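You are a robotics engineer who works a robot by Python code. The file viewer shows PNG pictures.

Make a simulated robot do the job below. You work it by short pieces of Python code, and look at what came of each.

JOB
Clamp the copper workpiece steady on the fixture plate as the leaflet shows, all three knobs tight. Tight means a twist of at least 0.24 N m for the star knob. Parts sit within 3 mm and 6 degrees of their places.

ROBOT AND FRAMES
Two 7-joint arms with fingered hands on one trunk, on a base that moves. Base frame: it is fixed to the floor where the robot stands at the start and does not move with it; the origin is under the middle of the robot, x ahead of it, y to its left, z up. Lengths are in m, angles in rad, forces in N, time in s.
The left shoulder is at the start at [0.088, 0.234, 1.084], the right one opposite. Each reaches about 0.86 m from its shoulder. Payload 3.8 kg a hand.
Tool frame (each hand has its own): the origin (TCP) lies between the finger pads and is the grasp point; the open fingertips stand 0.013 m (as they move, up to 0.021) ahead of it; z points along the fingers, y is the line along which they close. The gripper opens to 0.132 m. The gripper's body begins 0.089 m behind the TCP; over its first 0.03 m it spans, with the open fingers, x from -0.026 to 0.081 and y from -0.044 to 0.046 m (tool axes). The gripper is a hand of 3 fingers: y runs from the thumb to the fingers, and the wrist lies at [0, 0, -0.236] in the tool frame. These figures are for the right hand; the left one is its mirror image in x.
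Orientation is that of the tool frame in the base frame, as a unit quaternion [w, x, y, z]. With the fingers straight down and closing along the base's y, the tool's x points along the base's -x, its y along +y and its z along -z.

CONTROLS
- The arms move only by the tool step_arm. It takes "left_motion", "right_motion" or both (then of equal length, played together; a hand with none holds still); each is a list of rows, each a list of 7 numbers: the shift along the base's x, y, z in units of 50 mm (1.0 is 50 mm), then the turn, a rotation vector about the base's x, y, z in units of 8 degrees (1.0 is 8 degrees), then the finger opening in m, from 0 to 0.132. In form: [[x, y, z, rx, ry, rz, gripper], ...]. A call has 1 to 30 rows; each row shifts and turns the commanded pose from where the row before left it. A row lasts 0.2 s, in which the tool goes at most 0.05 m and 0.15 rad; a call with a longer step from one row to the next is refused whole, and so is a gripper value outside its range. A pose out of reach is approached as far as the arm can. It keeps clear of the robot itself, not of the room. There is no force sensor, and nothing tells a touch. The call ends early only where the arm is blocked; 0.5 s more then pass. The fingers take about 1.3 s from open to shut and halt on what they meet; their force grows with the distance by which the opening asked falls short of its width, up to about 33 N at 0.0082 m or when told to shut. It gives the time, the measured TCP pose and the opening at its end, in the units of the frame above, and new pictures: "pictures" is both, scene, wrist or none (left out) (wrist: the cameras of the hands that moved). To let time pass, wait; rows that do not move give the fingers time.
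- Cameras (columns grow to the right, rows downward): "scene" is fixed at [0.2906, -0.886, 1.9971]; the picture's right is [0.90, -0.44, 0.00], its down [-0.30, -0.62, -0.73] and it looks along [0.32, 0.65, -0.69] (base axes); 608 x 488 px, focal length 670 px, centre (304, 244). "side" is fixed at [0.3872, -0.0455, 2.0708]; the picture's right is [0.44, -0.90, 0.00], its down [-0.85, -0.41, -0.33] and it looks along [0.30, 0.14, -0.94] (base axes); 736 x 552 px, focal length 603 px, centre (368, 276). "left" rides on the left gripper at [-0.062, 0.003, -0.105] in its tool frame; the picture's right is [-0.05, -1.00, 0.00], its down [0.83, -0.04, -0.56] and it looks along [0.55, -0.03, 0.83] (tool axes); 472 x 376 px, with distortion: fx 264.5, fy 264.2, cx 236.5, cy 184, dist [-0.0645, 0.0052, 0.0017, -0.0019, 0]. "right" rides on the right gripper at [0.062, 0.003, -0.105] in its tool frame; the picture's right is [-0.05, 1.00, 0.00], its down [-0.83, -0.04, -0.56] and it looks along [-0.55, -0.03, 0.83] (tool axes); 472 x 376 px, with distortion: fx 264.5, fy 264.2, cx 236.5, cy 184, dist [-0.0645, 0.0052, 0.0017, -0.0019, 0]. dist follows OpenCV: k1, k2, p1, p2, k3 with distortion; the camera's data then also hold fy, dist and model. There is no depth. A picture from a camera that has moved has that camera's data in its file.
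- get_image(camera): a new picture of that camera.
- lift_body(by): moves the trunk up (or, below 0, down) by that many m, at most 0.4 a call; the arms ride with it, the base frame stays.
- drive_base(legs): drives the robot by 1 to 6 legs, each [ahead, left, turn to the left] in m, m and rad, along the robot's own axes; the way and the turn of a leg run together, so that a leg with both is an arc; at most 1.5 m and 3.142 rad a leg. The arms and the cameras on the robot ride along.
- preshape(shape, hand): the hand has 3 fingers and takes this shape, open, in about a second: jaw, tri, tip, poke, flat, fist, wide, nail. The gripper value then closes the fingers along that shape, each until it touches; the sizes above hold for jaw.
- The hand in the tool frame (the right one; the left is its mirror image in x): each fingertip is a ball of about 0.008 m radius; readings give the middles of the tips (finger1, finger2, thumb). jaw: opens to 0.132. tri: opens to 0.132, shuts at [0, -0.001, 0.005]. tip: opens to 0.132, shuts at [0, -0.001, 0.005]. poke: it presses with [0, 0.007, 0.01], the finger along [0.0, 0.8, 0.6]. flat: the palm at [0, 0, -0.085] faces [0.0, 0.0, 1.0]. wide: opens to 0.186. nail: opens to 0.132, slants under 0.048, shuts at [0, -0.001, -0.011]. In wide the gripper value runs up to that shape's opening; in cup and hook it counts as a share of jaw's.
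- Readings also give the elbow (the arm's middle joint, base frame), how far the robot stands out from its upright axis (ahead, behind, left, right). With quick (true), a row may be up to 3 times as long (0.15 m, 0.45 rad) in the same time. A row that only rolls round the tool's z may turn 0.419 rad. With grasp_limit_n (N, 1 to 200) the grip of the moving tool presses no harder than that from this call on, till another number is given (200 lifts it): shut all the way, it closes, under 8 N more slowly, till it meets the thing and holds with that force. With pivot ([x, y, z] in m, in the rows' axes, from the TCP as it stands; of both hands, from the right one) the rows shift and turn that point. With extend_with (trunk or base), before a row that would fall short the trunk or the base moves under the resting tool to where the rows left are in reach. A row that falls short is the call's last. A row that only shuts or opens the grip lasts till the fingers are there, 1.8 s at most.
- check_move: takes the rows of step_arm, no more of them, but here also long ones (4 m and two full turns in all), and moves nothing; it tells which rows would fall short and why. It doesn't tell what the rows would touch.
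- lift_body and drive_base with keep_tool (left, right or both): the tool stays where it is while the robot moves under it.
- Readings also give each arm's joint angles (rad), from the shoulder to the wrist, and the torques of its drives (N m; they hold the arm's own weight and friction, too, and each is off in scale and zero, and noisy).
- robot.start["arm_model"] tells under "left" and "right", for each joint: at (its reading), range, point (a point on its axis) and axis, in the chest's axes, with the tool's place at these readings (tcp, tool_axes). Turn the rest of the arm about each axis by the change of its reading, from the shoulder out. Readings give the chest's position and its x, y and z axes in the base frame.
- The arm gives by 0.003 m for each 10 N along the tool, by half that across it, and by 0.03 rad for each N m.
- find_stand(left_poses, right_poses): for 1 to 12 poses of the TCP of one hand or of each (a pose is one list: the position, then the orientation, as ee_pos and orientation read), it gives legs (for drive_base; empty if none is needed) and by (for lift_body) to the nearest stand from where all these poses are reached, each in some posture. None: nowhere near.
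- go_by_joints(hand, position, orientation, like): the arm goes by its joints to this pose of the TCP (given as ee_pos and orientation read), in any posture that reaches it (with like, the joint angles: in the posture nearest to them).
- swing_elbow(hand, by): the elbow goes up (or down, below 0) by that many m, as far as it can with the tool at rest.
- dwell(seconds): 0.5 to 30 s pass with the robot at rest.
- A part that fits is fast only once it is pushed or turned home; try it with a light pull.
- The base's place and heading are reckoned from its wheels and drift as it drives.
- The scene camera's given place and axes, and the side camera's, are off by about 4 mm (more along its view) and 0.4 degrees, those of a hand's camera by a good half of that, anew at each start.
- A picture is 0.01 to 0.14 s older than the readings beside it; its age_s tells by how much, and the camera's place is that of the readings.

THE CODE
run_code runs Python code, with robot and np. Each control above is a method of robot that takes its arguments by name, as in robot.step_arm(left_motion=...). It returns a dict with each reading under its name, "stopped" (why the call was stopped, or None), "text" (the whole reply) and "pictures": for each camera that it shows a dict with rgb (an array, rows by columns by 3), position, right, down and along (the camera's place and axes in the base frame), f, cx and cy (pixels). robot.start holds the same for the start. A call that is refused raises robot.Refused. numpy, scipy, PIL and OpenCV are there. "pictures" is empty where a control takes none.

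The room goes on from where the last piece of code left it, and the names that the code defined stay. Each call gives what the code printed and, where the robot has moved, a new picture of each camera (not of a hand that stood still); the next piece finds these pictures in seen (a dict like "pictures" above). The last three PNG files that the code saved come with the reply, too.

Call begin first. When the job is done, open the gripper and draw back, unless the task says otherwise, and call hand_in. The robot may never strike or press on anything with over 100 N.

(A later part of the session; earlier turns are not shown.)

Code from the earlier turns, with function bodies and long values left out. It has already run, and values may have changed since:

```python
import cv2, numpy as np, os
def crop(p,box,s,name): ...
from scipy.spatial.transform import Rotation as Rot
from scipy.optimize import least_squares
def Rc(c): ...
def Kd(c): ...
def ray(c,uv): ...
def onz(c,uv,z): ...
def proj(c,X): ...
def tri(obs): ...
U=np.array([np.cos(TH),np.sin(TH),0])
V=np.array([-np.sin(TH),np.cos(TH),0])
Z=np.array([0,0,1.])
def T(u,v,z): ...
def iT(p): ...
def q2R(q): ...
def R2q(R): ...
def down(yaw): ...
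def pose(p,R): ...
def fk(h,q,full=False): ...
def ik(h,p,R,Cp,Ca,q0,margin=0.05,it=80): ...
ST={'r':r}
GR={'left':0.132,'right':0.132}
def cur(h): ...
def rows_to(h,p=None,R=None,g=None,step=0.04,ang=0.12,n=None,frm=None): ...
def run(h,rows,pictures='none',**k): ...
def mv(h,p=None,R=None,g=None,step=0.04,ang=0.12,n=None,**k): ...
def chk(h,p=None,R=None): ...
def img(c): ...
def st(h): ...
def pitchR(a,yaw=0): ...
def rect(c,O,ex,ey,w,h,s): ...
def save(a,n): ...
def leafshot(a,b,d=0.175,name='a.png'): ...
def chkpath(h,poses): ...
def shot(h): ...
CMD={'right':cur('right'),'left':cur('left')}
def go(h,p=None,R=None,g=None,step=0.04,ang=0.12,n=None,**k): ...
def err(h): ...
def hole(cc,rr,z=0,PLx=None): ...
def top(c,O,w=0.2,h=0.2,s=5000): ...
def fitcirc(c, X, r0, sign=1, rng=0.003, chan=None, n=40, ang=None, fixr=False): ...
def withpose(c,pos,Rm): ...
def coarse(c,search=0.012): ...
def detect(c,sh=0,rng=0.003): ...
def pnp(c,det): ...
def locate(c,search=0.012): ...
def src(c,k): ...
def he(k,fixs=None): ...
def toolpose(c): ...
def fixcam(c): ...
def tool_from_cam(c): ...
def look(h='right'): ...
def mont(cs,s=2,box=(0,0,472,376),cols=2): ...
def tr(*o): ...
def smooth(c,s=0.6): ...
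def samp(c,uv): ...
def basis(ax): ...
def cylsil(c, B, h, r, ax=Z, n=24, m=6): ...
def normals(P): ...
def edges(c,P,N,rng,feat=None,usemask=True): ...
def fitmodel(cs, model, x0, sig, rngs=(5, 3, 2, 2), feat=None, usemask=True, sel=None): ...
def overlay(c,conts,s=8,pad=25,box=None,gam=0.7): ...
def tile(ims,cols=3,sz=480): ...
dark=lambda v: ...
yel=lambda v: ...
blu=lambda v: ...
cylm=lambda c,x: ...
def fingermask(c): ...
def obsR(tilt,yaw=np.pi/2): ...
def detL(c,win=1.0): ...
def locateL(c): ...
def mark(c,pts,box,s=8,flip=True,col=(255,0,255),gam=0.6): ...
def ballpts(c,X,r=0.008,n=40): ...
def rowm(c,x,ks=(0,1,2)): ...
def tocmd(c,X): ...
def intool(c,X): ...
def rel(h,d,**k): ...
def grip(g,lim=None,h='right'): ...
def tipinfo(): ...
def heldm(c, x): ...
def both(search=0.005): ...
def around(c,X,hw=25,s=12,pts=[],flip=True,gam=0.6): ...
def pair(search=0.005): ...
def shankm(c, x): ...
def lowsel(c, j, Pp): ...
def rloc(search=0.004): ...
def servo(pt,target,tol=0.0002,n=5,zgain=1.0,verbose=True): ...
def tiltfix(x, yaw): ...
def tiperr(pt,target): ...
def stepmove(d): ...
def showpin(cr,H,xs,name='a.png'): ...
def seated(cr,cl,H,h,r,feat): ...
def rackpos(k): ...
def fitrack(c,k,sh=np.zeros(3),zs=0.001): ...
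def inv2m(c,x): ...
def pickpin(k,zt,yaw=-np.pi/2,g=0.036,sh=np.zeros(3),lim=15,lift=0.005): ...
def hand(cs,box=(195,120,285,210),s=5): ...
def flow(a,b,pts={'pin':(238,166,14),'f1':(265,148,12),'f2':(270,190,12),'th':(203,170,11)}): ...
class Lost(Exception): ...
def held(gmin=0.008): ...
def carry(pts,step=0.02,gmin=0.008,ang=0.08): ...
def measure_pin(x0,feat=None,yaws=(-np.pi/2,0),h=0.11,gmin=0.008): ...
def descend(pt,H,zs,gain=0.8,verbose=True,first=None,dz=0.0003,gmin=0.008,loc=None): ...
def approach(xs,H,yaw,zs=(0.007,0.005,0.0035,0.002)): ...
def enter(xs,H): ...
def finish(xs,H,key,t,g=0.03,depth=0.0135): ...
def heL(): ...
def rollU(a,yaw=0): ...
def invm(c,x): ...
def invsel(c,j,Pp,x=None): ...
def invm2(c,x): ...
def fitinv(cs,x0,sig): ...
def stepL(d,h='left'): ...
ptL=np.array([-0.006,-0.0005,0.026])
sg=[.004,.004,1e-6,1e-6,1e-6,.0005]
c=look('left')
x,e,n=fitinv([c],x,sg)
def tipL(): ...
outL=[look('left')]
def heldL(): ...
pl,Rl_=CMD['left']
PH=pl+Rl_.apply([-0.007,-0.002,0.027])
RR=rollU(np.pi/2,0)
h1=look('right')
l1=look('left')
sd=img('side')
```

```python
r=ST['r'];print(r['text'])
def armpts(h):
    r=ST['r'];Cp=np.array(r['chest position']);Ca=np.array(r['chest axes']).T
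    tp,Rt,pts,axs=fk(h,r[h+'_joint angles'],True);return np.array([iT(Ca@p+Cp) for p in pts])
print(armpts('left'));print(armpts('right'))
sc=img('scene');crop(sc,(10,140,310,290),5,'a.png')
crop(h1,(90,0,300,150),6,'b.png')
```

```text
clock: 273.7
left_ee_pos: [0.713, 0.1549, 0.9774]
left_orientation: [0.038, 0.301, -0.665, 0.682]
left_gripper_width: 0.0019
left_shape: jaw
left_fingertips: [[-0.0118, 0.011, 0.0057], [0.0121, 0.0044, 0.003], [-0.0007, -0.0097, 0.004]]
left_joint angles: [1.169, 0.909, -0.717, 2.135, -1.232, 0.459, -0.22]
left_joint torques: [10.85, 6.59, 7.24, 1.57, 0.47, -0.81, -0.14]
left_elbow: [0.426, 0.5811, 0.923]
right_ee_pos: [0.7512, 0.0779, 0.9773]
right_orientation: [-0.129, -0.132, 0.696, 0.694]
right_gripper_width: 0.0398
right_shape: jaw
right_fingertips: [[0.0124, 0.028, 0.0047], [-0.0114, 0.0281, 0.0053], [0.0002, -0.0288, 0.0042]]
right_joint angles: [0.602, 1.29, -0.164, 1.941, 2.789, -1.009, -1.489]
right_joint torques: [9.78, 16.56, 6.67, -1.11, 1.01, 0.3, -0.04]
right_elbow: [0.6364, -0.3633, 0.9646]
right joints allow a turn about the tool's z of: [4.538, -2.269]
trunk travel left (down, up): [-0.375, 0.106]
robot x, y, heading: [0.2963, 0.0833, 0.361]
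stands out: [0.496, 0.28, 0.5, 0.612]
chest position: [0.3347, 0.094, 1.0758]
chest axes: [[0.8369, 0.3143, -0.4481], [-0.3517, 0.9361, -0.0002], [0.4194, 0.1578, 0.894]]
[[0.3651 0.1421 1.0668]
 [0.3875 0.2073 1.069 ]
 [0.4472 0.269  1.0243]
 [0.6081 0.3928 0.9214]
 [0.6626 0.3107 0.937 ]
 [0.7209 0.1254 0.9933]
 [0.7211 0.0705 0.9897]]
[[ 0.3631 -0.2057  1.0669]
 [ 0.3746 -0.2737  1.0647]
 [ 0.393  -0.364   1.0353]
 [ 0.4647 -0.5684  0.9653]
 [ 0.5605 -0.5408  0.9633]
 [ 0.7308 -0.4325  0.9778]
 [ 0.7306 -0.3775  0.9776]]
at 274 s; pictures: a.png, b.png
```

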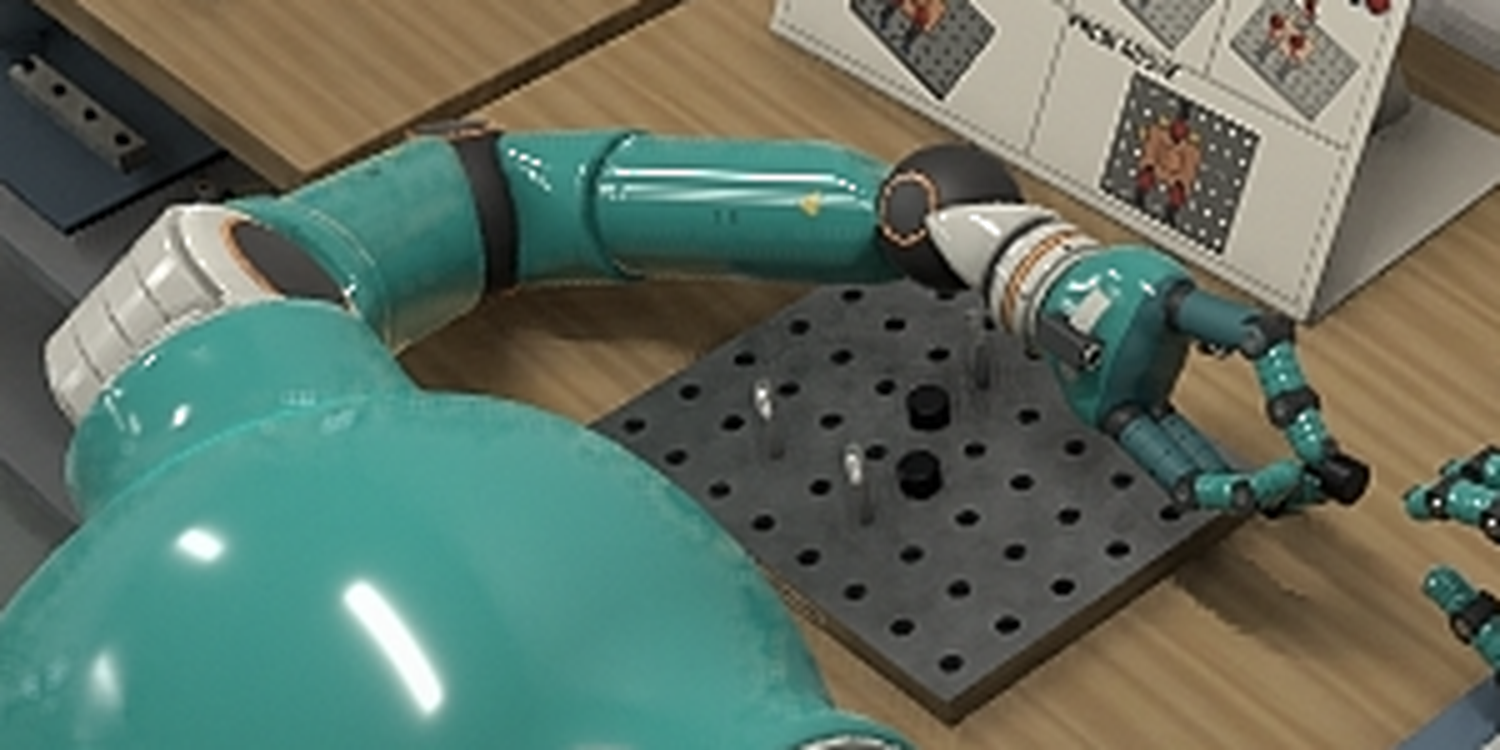

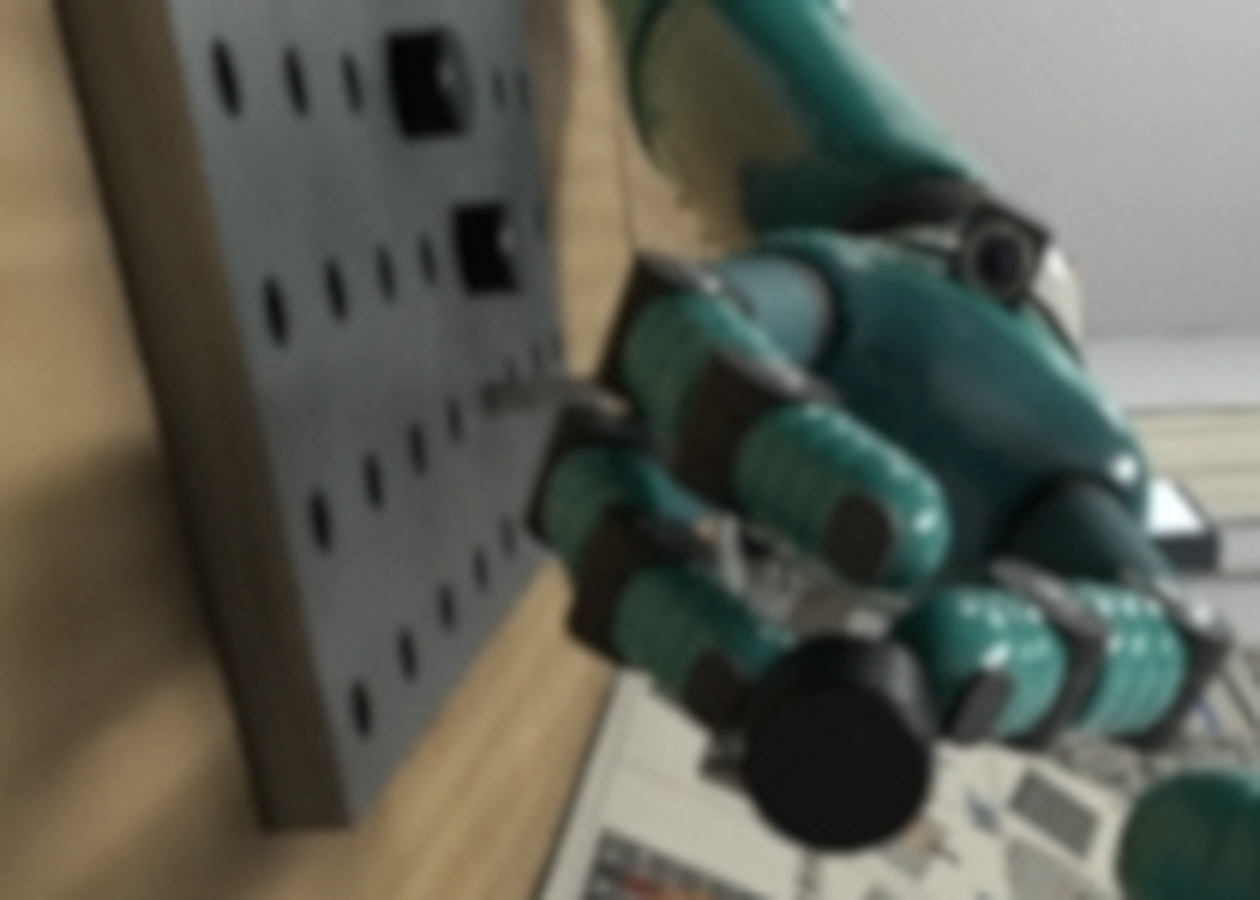

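```python
ST['r']=robot.swing_elbow(hand='left',by=0.08);print(ST['r']['stopped'],ST['r']['left_elbow'],ST['r']['left_joint torques']);tipL();heldL()
ST['r']=robot.swing_elbow(hand='right',by=0.05);print(ST['r']['stopped'],ST['r']['right_elbow']);st('right');st('left')
print(err('left'),err('right'))
robot.dwell(seconds=0.5)
h1=look('right');l1=look('left')
def freepin(c,x):
    # x: centre of head's top face (uvz), axis tilt (u,z) about +v (toward the shank), dr
    ax=T(x[3],1,x[4]);ax/=np.linalg.norm(ax);B=T(*x[:3]);e1,e2,_=basis2(ax);th=np.linspace(0,2*np.pi,40,endpoint=False)
    def circ(s,r): return proj(c,B+ax*s+np.outer(np.cos(th),e1)*r+np.outer(np.sin(th),e2)*r)
    return [circ(0,0.010+x[5]),circ(0.012,0.010+x[5]),circ(0.026,0.005)]
def basis2(ax):
    e1=np.cross(Z,ax);e1/=np.linalg.norm(e1);return e1,np.cross(ax,e1),ax
x0=[*iT(PH),0,0,0.0003]
save(np.hstack([around(h1,PH,30,12,np.vstack(freepin(h1,x0)),flip=False),around(l1,PH,30,12,np.vstack(freepin(l1,x0)),flip=False)]),'a.png')
print(proj(h1,PH).round(),proj(l1,PH).round())
```

```text
None [0.4419, 0.6085, 0.9951] [11.56, 7.42, 7.57, 0.81, 0.28, -0.34, -0.12]
gL 0.0019 [[-11.8, 11.0, 5.7], [12.1, 4.4, 3.0], [-0.7, -9.7, 4.0]]
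None [0.6378, -0.3683, 0.9757]
right uvz [ 0.7296 -0.1957  0.9769] rot [89.83  0.12  0.19] g 0.0398 q [0.614, 1.33, -0.197, 1.946, 2.838, -0.995, -1.529]
left uvz [ 0.721  -0.1102  0.9777] rot [-84.51  20.64  22.29] g 0.0019 q [1.426, 1.082, -1.052, 2.149, -0.63, 0.22, -0.719]
(array([-0.4, -0. ,  0.1]), array([-0.09,  0.08, -0.07])) (array([0.9, 1.3, 2.6]), array([-0.17, -0.05,  0.2 ]))
[[230. 126.]] [[240. 129.]]
at 276 s; pictures: scene, side, a.png
```

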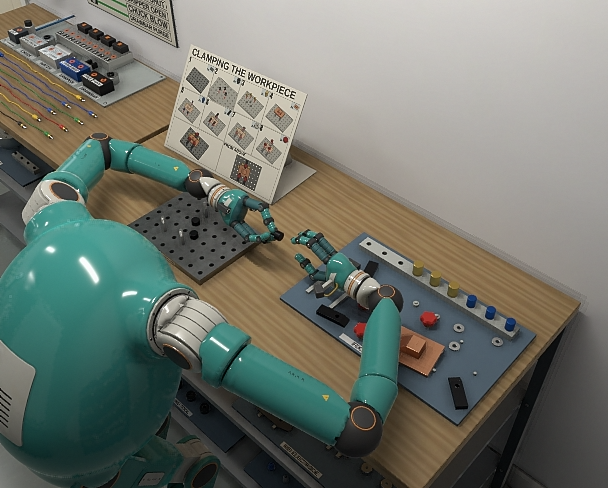

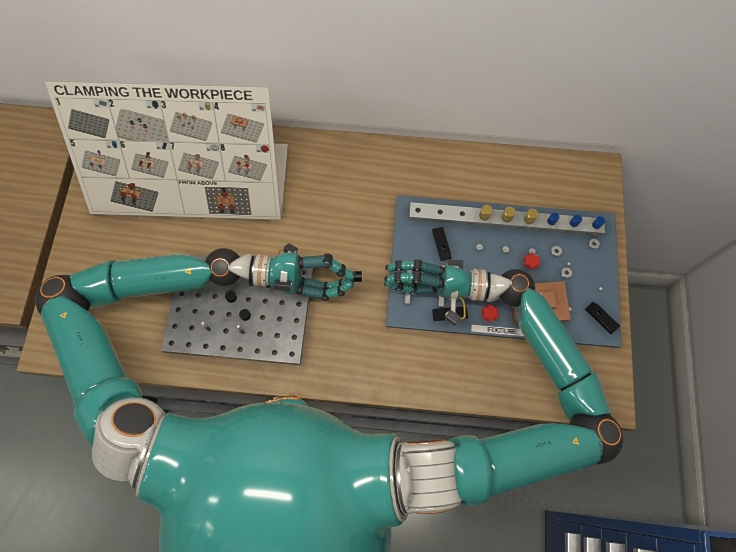

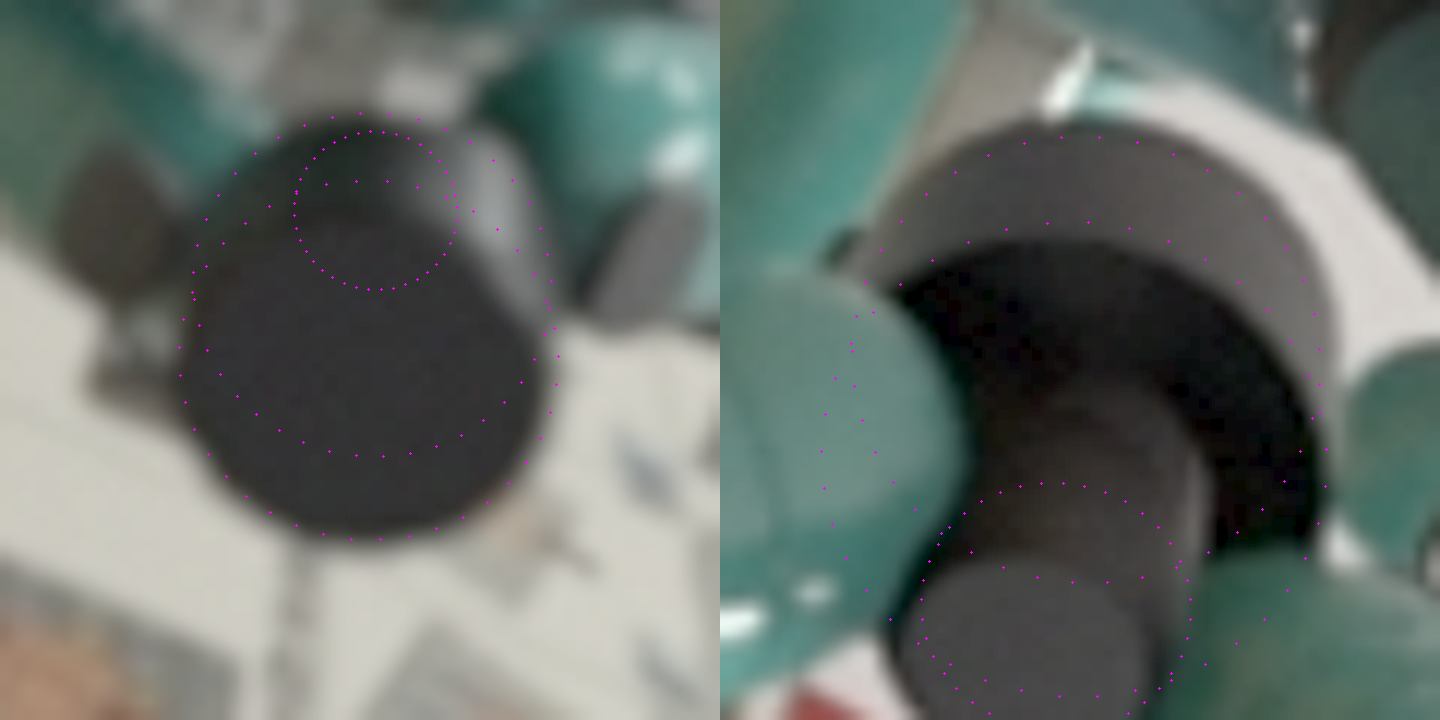

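```python
def un(pts,org,s,xo=0): return np.array([[(a-xo)/s-.5+org[0],b/s-.5+org[1]] for a,b in pts])
obs=[(h1,0,un([(183,375),(200,440),(250,500),(360,547),(460,520),(530,440),(545,370),(520,310),(470,250)],(200,96),12)),
(h1,1,un([(260,165),(360,117),(450,120),(510,150),(550,230)],(200,96),12)),
(l1,0,un([(880,235),(950,160),(1070,120),(1180,140),(1280,205),(1330,290)],(210,99),12,720)),
(l1,1,un([(905,290),(970,250),(1050,238),(1150,258),(1240,320),(1300,400),(1322,490)],(210,99),12,720)),
(l1,2,un([(900,650),(930,595),(1020,563),(1110,595),(1150,680)],(210,99),12,720))]
def fp2(c,x,n=200):
    ax=T(x[3],1,x[4]);ax/=np.linalg.norm(ax);B=T(*x[:3])+(T(*x[7:10]) if c['h']=='left' else 0);e1,e2,_=basis2(ax);th=np.linspace(0,2*np.pi,n,endpoint=False)
    def circ(s,r): return proj(c,B+ax*s+np.outer(np.cos(th),e1)*r+np.outer(np.sin(th),e2)*r)
    return [circ(0,x[5]),circ(x[6],x[5]),circ(x[6]+0.014,0.0048)]
x0=np.array([*iT(PH),0,0,0.0103,0.0125,0,0,0]);sg=np.array([.005,.005,.005,.2,.2,.0004,.001,.001,.001,.001])
def pd(C,pts):
    o=[]
    for q in pts:
        k=np.argmin(np.linalg.norm(C-q,axis=1));t=C[(k+1)%len(C)]-C[k-1];t/=np.linalg.norm(t);o.append((q-C[k])@[t[1],-t[0]])
    return o
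f=least_squares(lambda y:np.r_[np.concatenate([pd(fp2(c,x0+y*sg)[j],p) for c,j,p in obs]),y*0.3],np.zeros(10),diff_step=None)
xp=x0+f.x*sg;print(xp,np.degrees(xp[3:5]),np.std(f.fun[:-10]))
save(np.hstack([around(h1,PH,30,12,np.vstack(fp2(h1,xp,50)),flip=False),around(l1,PH,30,12,np.vstack(fp2(l1,xp,50)),flip=False)]),'a.png')
```

```text
[ 0.7303 -0.1357  0.9742 -0.18    0.0341  0.0102  0.0116  0.0003 -0.0003 -0.0004] [-10.3138   1.9566] 0.5221312757160936
at 276 s; pictures: a.png
```

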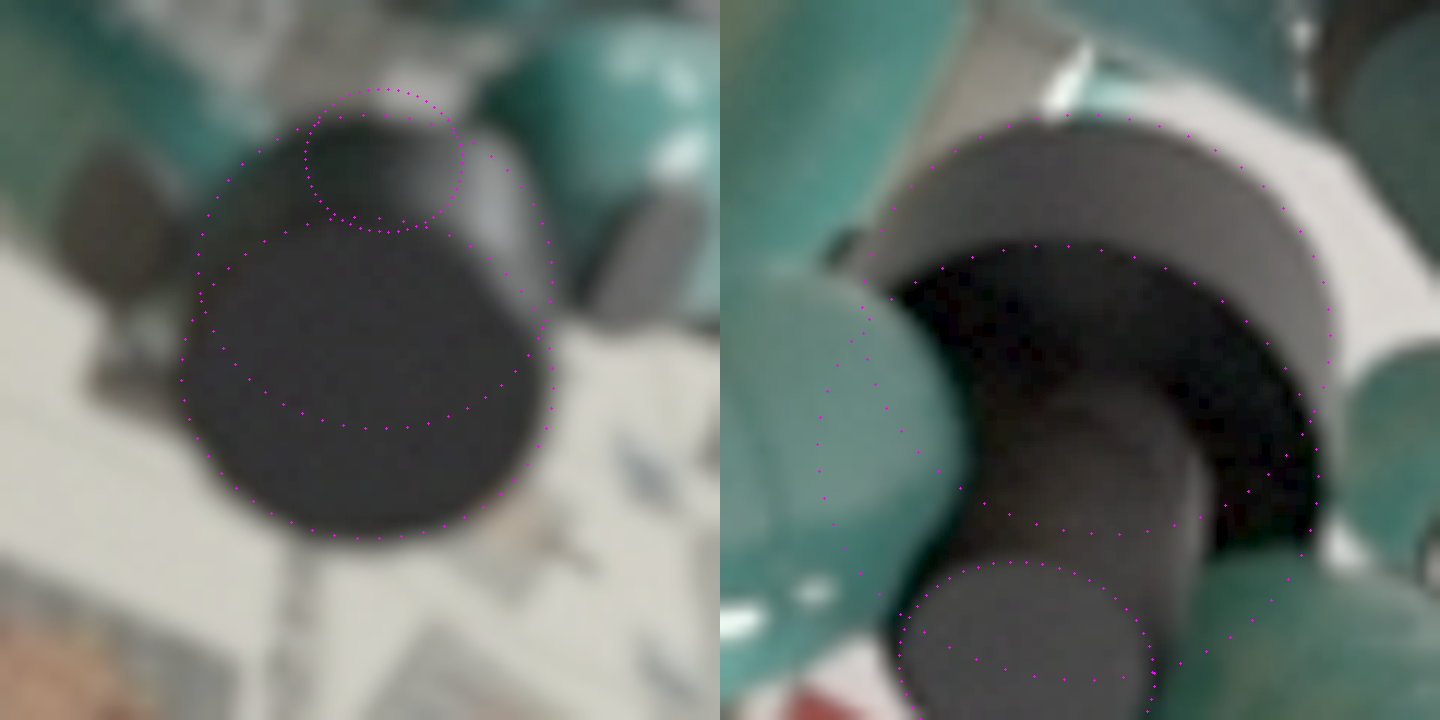

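```python
RR2=Rot.from_euler('z',np.radians(7.5))*Rot.from_rotvec(U*np.radians(2))*RR
PT=T(*xp[:3]);ptR=np.array([0.0002,0.0018,-0.0003])
tgt=tocmd(h1,PT)-RR2.apply(ptR);az=RR2.apply([0,0,1])
t=chkpath('right',[(tgt-0.03*az,RR2),(tgt,RR2)]);print(t)
if 'fall short' not in t:
    go('right',tgt-0.03*az,RR2,step=0.01);robot.dwell(seconds=0.5);h2=look('right')
    go('right',tgt-0.012*az,step=0.006);robot.dwell(seconds=0.5);h3=look('right');l3=look('left');print(ST['r']['right_elbow'],ST['r']['left_elbow']);st('right')
    save(np.hstack([around(c,PT,36,8,np.vstack(fp2(c,xp,50)),flip=False) for c in(h2,h3,l3)]),'a.png');save(around(img('side'),PH,50,10,flip=False),'b.png')
    print(intool(h3,PT)*1e3)
```

```text
every row is in reach
STOPPED stopped in row 4 (right hand): the arm was blocked; the commanded pose is now the measured one
[0.6665, -0.3201, 0.9325] [0.4419, 0.6085, 0.9951]
right uvz [ 0.734 -0.158  0.972] rot [90.68  5.46  6.21] g 0.0398 q [0.789, 1.148, -0.279, 1.869, 2.679, -1.098, -1.41]
[ 1.3579  2.6432 22.3286]
at 281 s; pictures: scene, right, side, a.png, b.png
```

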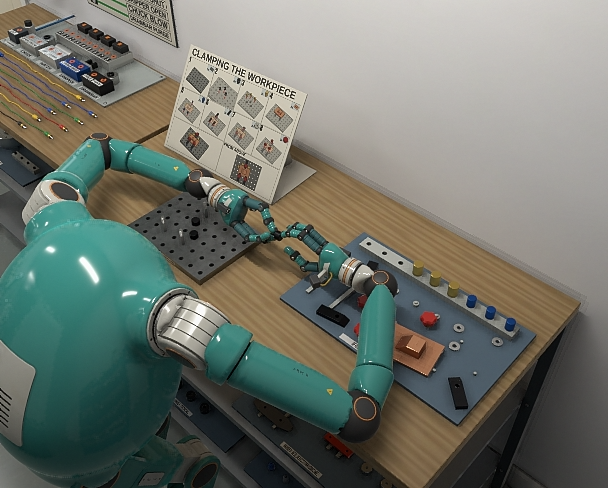

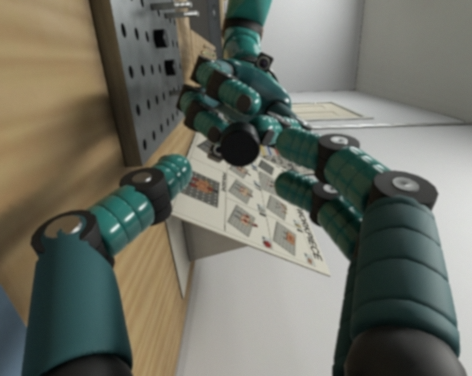

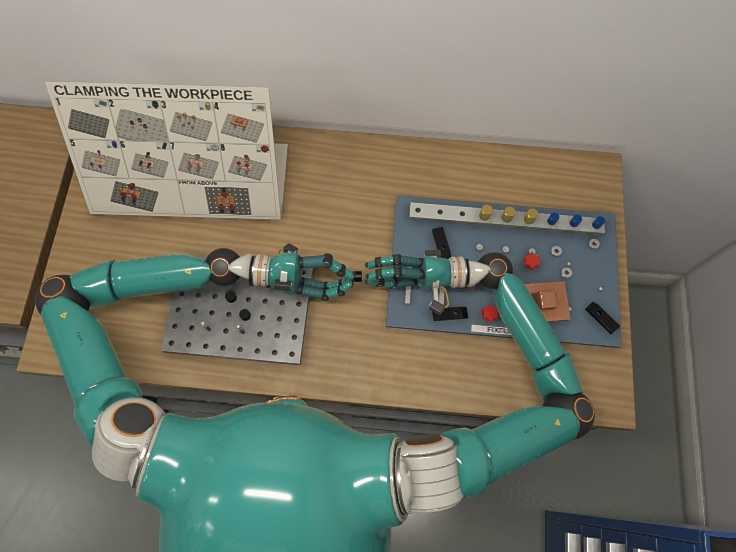

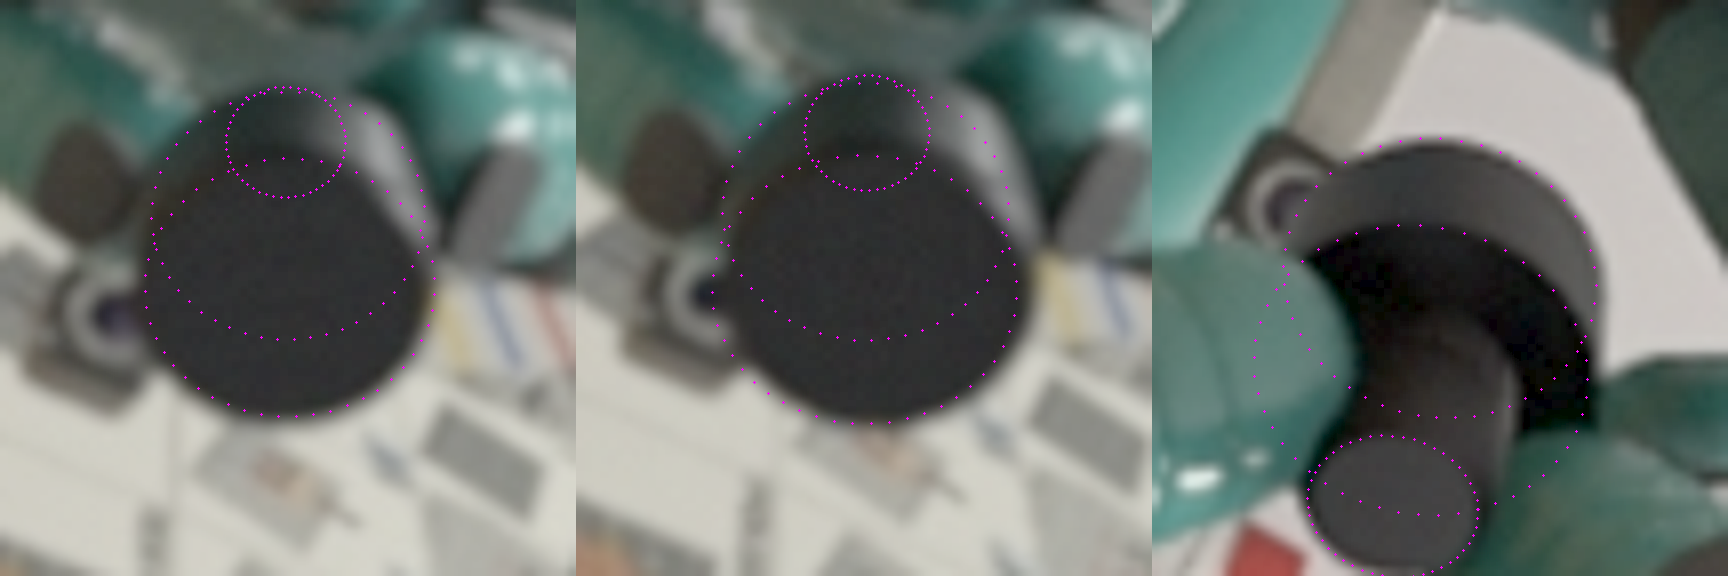

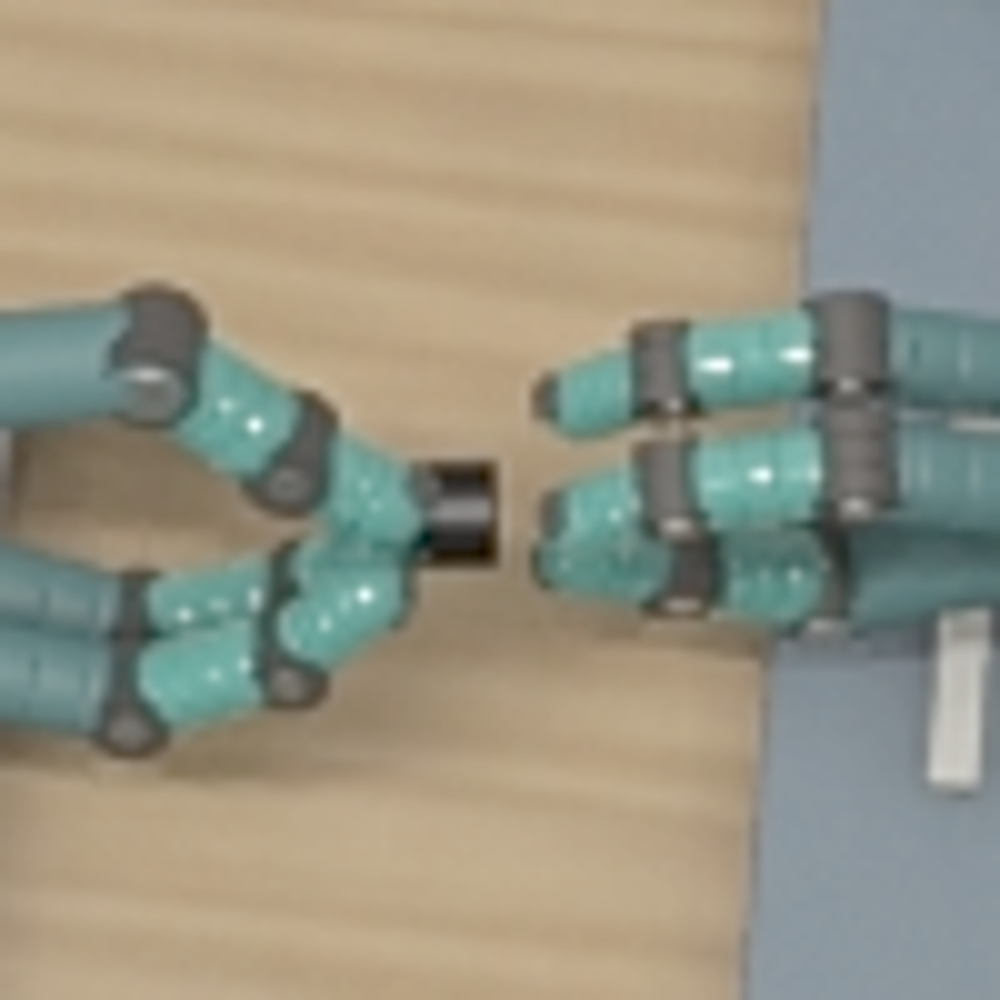

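```python
ST['r']=robot.swing_elbow(hand='right',by=0.05);print(ST['r']['stopped'],ST['r']['right_elbow']);st('right')
def go2(dl,dr,n):
    rl=rows_to('left',CMD['left'][0]+dl,n=n,frm=CMD['left']);rr=rows_to('right',CMD['right'][0]+dr,n=n,frm=CMD['right'])
    r=robot.step_arm(left_motion=rl,right_motion=rr);ST['r']=r
    for h,d in(('left',dl),('right',dr)): CMD[h]=cur(h) if r['stopped'] else (CMD[h][0]+d,CMD[h][1])
    print(r['stopped'],'elbows',r['left_elbow'][2],r['right_elbow'][2],r['right_joint angles'],r['left_joint angles']);return r
for i in range(3):
    r=go2(0.03*Z,0.03*Z-(0.006*V if i==0 else 0),2);heldL()
    if r['stopped']: break
tipL();st('right');st('left')
```

```text
None [0.6743, -0.3311, 0.9691]
right uvz [ 0.734  -0.1581  0.9722] rot [90.68  5.46  6.21] g 0.0398 q [0.857, 1.269, -0.443, 1.871, 2.841, -1.045, -1.56]
None elbows 1.0199 0.9693 [0.843, 1.26, -0.319, 1.89, 2.801, -1.065, -1.435] [1.518, 1.122, -1.068, 2.175, -0.606, 0.202, -0.651]
None elbows 1.0501 0.9544 [0.846, 1.206, -0.197, 1.906, 2.721, -1.087, -1.279] [1.607, 1.155, -1.079, 2.189, -0.578, 0.195, -0.588]
None elbows 1.0722 0.9471 [0.878, 1.152, -0.093, 1.911, 2.642, -1.119, -1.124] [1.696, 1.185, -1.087, 2.194, -0.55, 0.197, -0.527]
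gL 0.0019 [[-11.8, 11.0, 5.7], [12.1, 4.4, 3.0], [-0.7, -9.7, 4.0]]
right uvz [ 0.7361 -0.1648  1.0614] rot [90.6   5.45  6.18] g 0.0398 q [0.878, 1.152, -0.093, 1.911, 2.642, -1.119, -1.124]
left uvz [ 0.7221 -0.1104  1.0679] rot [-84.33  20.6   22.38] g 0.0019 q [1.696, 1.185, -1.087, 2.194, -0.55, 0.197, -0.527]
at 284 s; pictures: scene, right, left, side
```

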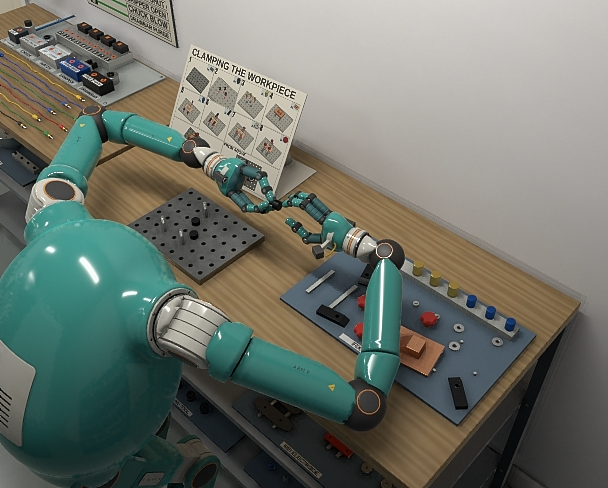

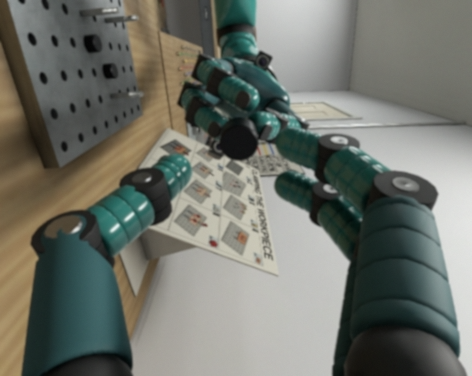

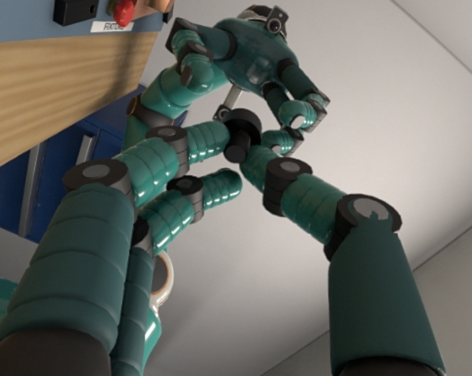

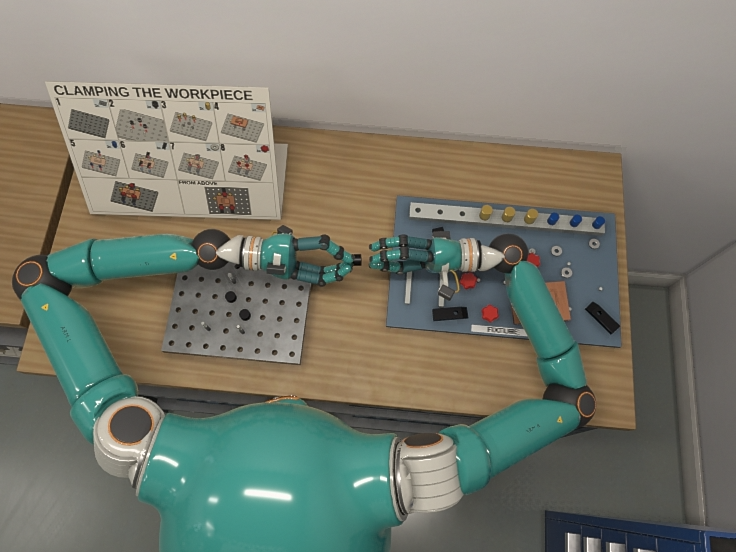

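```python
ST['r']=robot.swing_elbow(hand='right',by=0.08);print(ST['r']['stopped'],ST['r']['right_elbow']);st('right')
# rest in left tool frame
PTl=intool(l1,T(*xp[:3])+T(*xp[7:10]));axw=T(xp[3],1,xp[4]);axw/=np.linalg.norm(axw);AXl=l1['tR'].inv().apply(axw);print(PTl,AXl)
def topface(hr,hl):
    P0=hl['tp']+hl['tR'].apply(PTl);ax=hl['tR'].apply(AXl)
    e1,e2,_=basis2(ax);th=np.linspace(0,2*np.pi,60,endpoint=False)
    m=lambda c,x:[proj(c,P0+T(*x)+np.outer(np.cos(th),e1)*0.0102+np.outer(np.sin(th),e2)*0.0102)]
    x,e,n=fitmodel([hr],m,[0,0,0],[.001,.0007,.001],feat=dark,rngs=(3,2,2),usemask=False,sel=lambda c,j,P:P[:,1]>P[:,1].mean()-3)
    print(' face shift',(x*1e3).round(2),round(e,2),n,'in right tool',(intool(hr,P0+T(*x))*1e3).round(2),'axis',hr['tR'].inv().apply(ax).round(3))
    return P0+T(*x),m(hr,x)[0]
robot.dwell(seconds=0.5)
ims=[]
for back in (0.016,0.006):
    hr,hl=look('right'),look('left');P0,C=topface(hr,hl);ims.append(around(hr,P0,45,6,C,flip=False))
    d=hr['tR'].apply(ptR+[0,0,back]-intool(hr,P0));stepL(d);heldL();print('elbows',ST['r']['left_elbow'][2],ST['r']['right_elbow'][2])
hr,hl=look('right'),look('left');P0,C=topface(hr,hl);ims.append(around(hr,P0,45,6,C,flip=False))
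save(np.hstack(ims),'a.png');save(around(img('side'),P0,50,10,flip=False),'b.png')
```

```text
None [0.6838, -0.3345, 0.9938]
right uvz [ 0.736  -0.1648  1.061 ] rot [90.68  5.46  6.21] g 0.0398 q [0.922, 1.321, -0.274, 1.913, 2.854, -1.047, -1.326]
[-0.0089 -0.0028  0.0263] [ 0.1376  0.1068 -0.9847]
 face shift [-1.86 -3.9   0.25] 0.14 34 in right tool [ 3.27  3.53 24.82] axis [0.046 0.022 0.999]
elbows 1.0727 0.9915
 face shift [-3.52 -6.44 -0.39] 0.11 33 in right tool [ 1.55  1.87 12.79] axis [0.047 0.022 0.999]
elbows 1.0728 0.9915
 face shift [-2.3  -4.92  0.1 ] 0.12 34 in right tool [-1.33  1.42  7.48] axis [0.047 0.022 0.999]
at 288 s; pictures: scene, left, side, a.png, b.png
```

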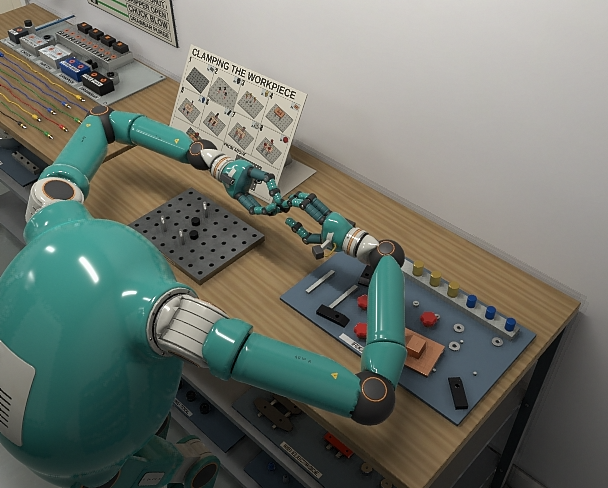

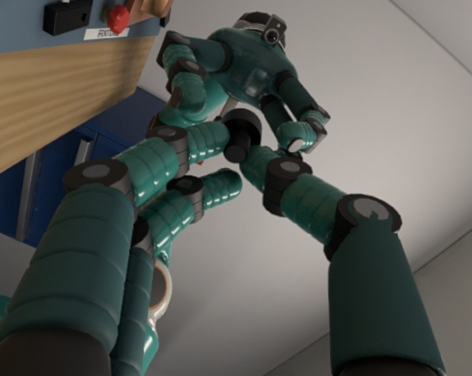

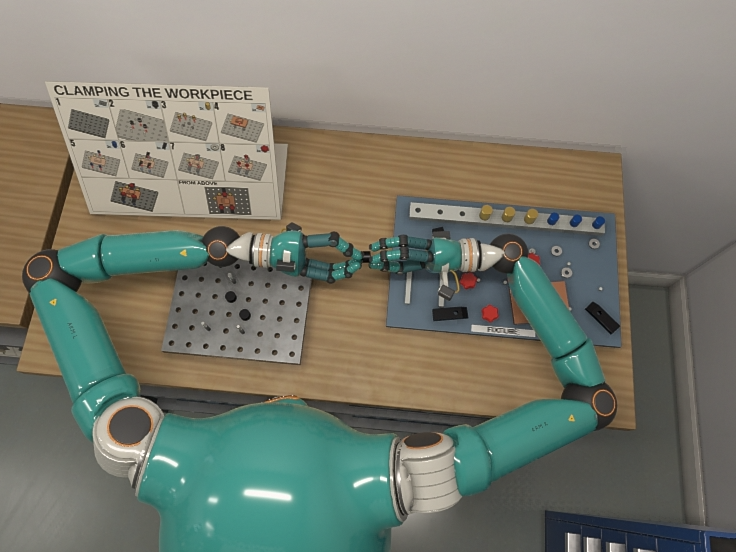

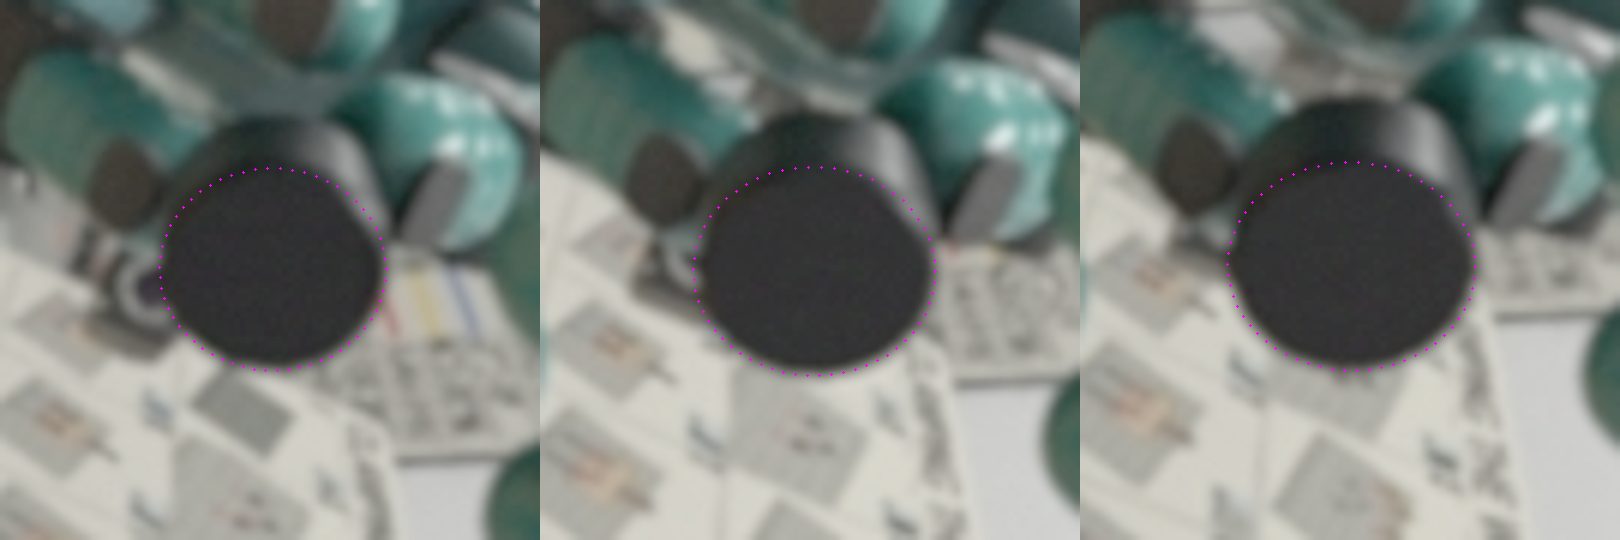

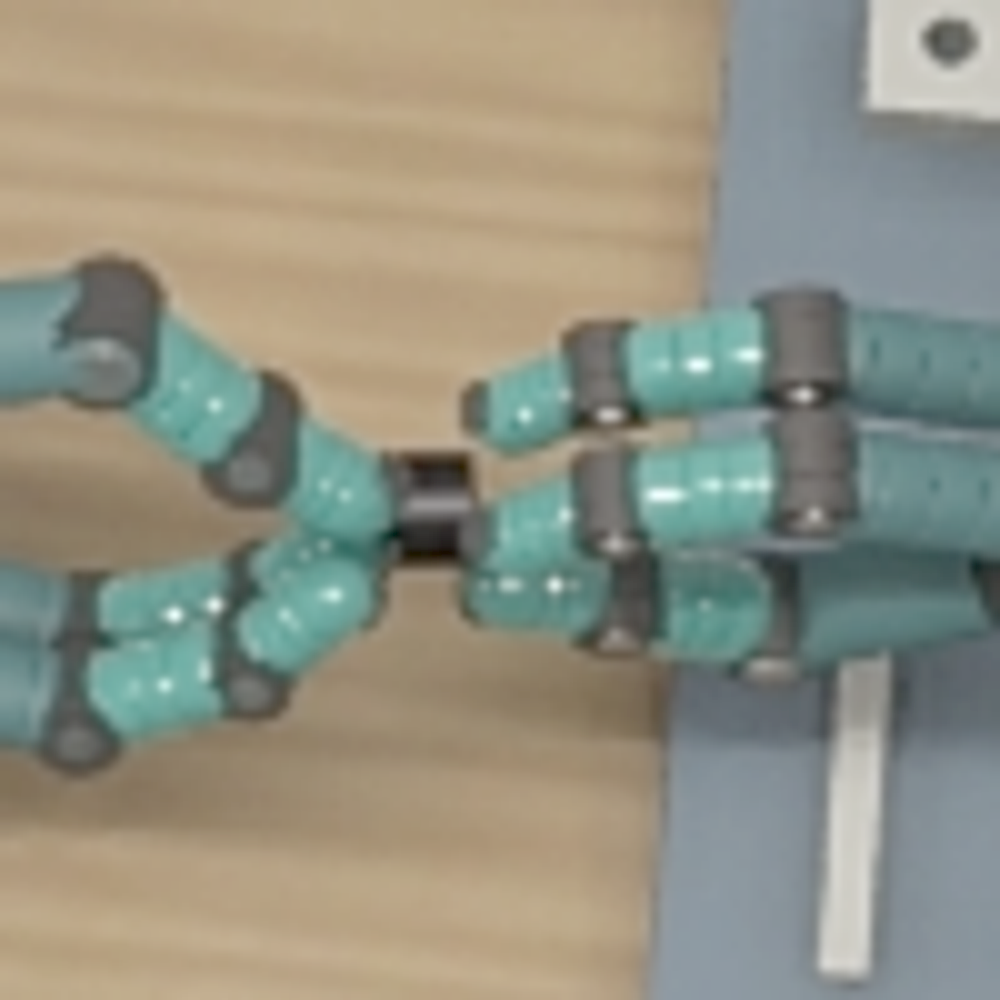

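```python
def topface(hr,hl):
    P0=hl['tp']+hl['tR'].apply(PTl);ax=hl['tR'].apply(AXl)
    e1,e2,_=basis2(ax);th=np.linspace(0,2*np.pi,60,endpoint=False)
    m=lambda c,x:[proj(c,P0+T(*x[:3])+np.outer(np.cos(th),e1)*x[3]+np.outer(np.sin(th),e2)*x[3])]
    x,e,n=fitmodel([hr],m,[0,0,0,0.0106],[.001,1e-6,.001,.001],feat=dark,rngs=(3,2,2),usemask=False,sel=lambda c,j,P:P[:,1]>P[:,1].mean()-3)
    print(' face shift',(x*1e3).round(2),round(e,2),n,'in right tool',(intool(hr,P0+T(*x[:3]))*1e3).round(2))
    return P0+T(*x[:3]),m(hr,x)[0]
ims=[]
for back in (0.006,0.0):
    hr,hl=look('right'),look('left');P0,C=topface(hr,hl)
    d=hr['tR'].apply(ptR+[0,0,back]-intool(hr,P0));stepL(d);heldL();print('elbows',ST['r']['left_elbow'][2],ST['r']['right_elbow'][2])
hr,hl=look('right'),look('left');P0,C=topface(hr,hl)
go('right',g=0.026);print(ST['r']['right_elbow'])
hr,hl=look('right'),look('left');P0,C=topface(hr,hl)
save(np.hstack([mark(hr,C,(185,115,295,225),6,False),mark(hl,[],(185,75,295,185),6,False)]),'a.png');save(around(img('side'),P0,40,12,flip=False),'b.png')
```

```text
face shift [-0.31  0.    0.06 10.67] 0.12 34 in right tool [-3.94  1.3  12.1 ]
elbows 1.0774 0.9915
 face shift [ 0.05 -0.    0.82 10.75] 0.14 34 in right tool [0.46 1.55 6.54]
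elbows 1.0801 0.9915
 face shift [ 0.26 -0.   -0.64 10.76] 0.15 34 in right tool [ 0.02  1.7  -0.68]
[0.685, -0.3356, 0.9915]
 face shift [ 0.23 -0.   -0.65 10.78] 0.16 34 in right tool [ 0.01  1.69 -0.63]
at 291 s; pictures: scene, right, left, side, a.png, b.png
```

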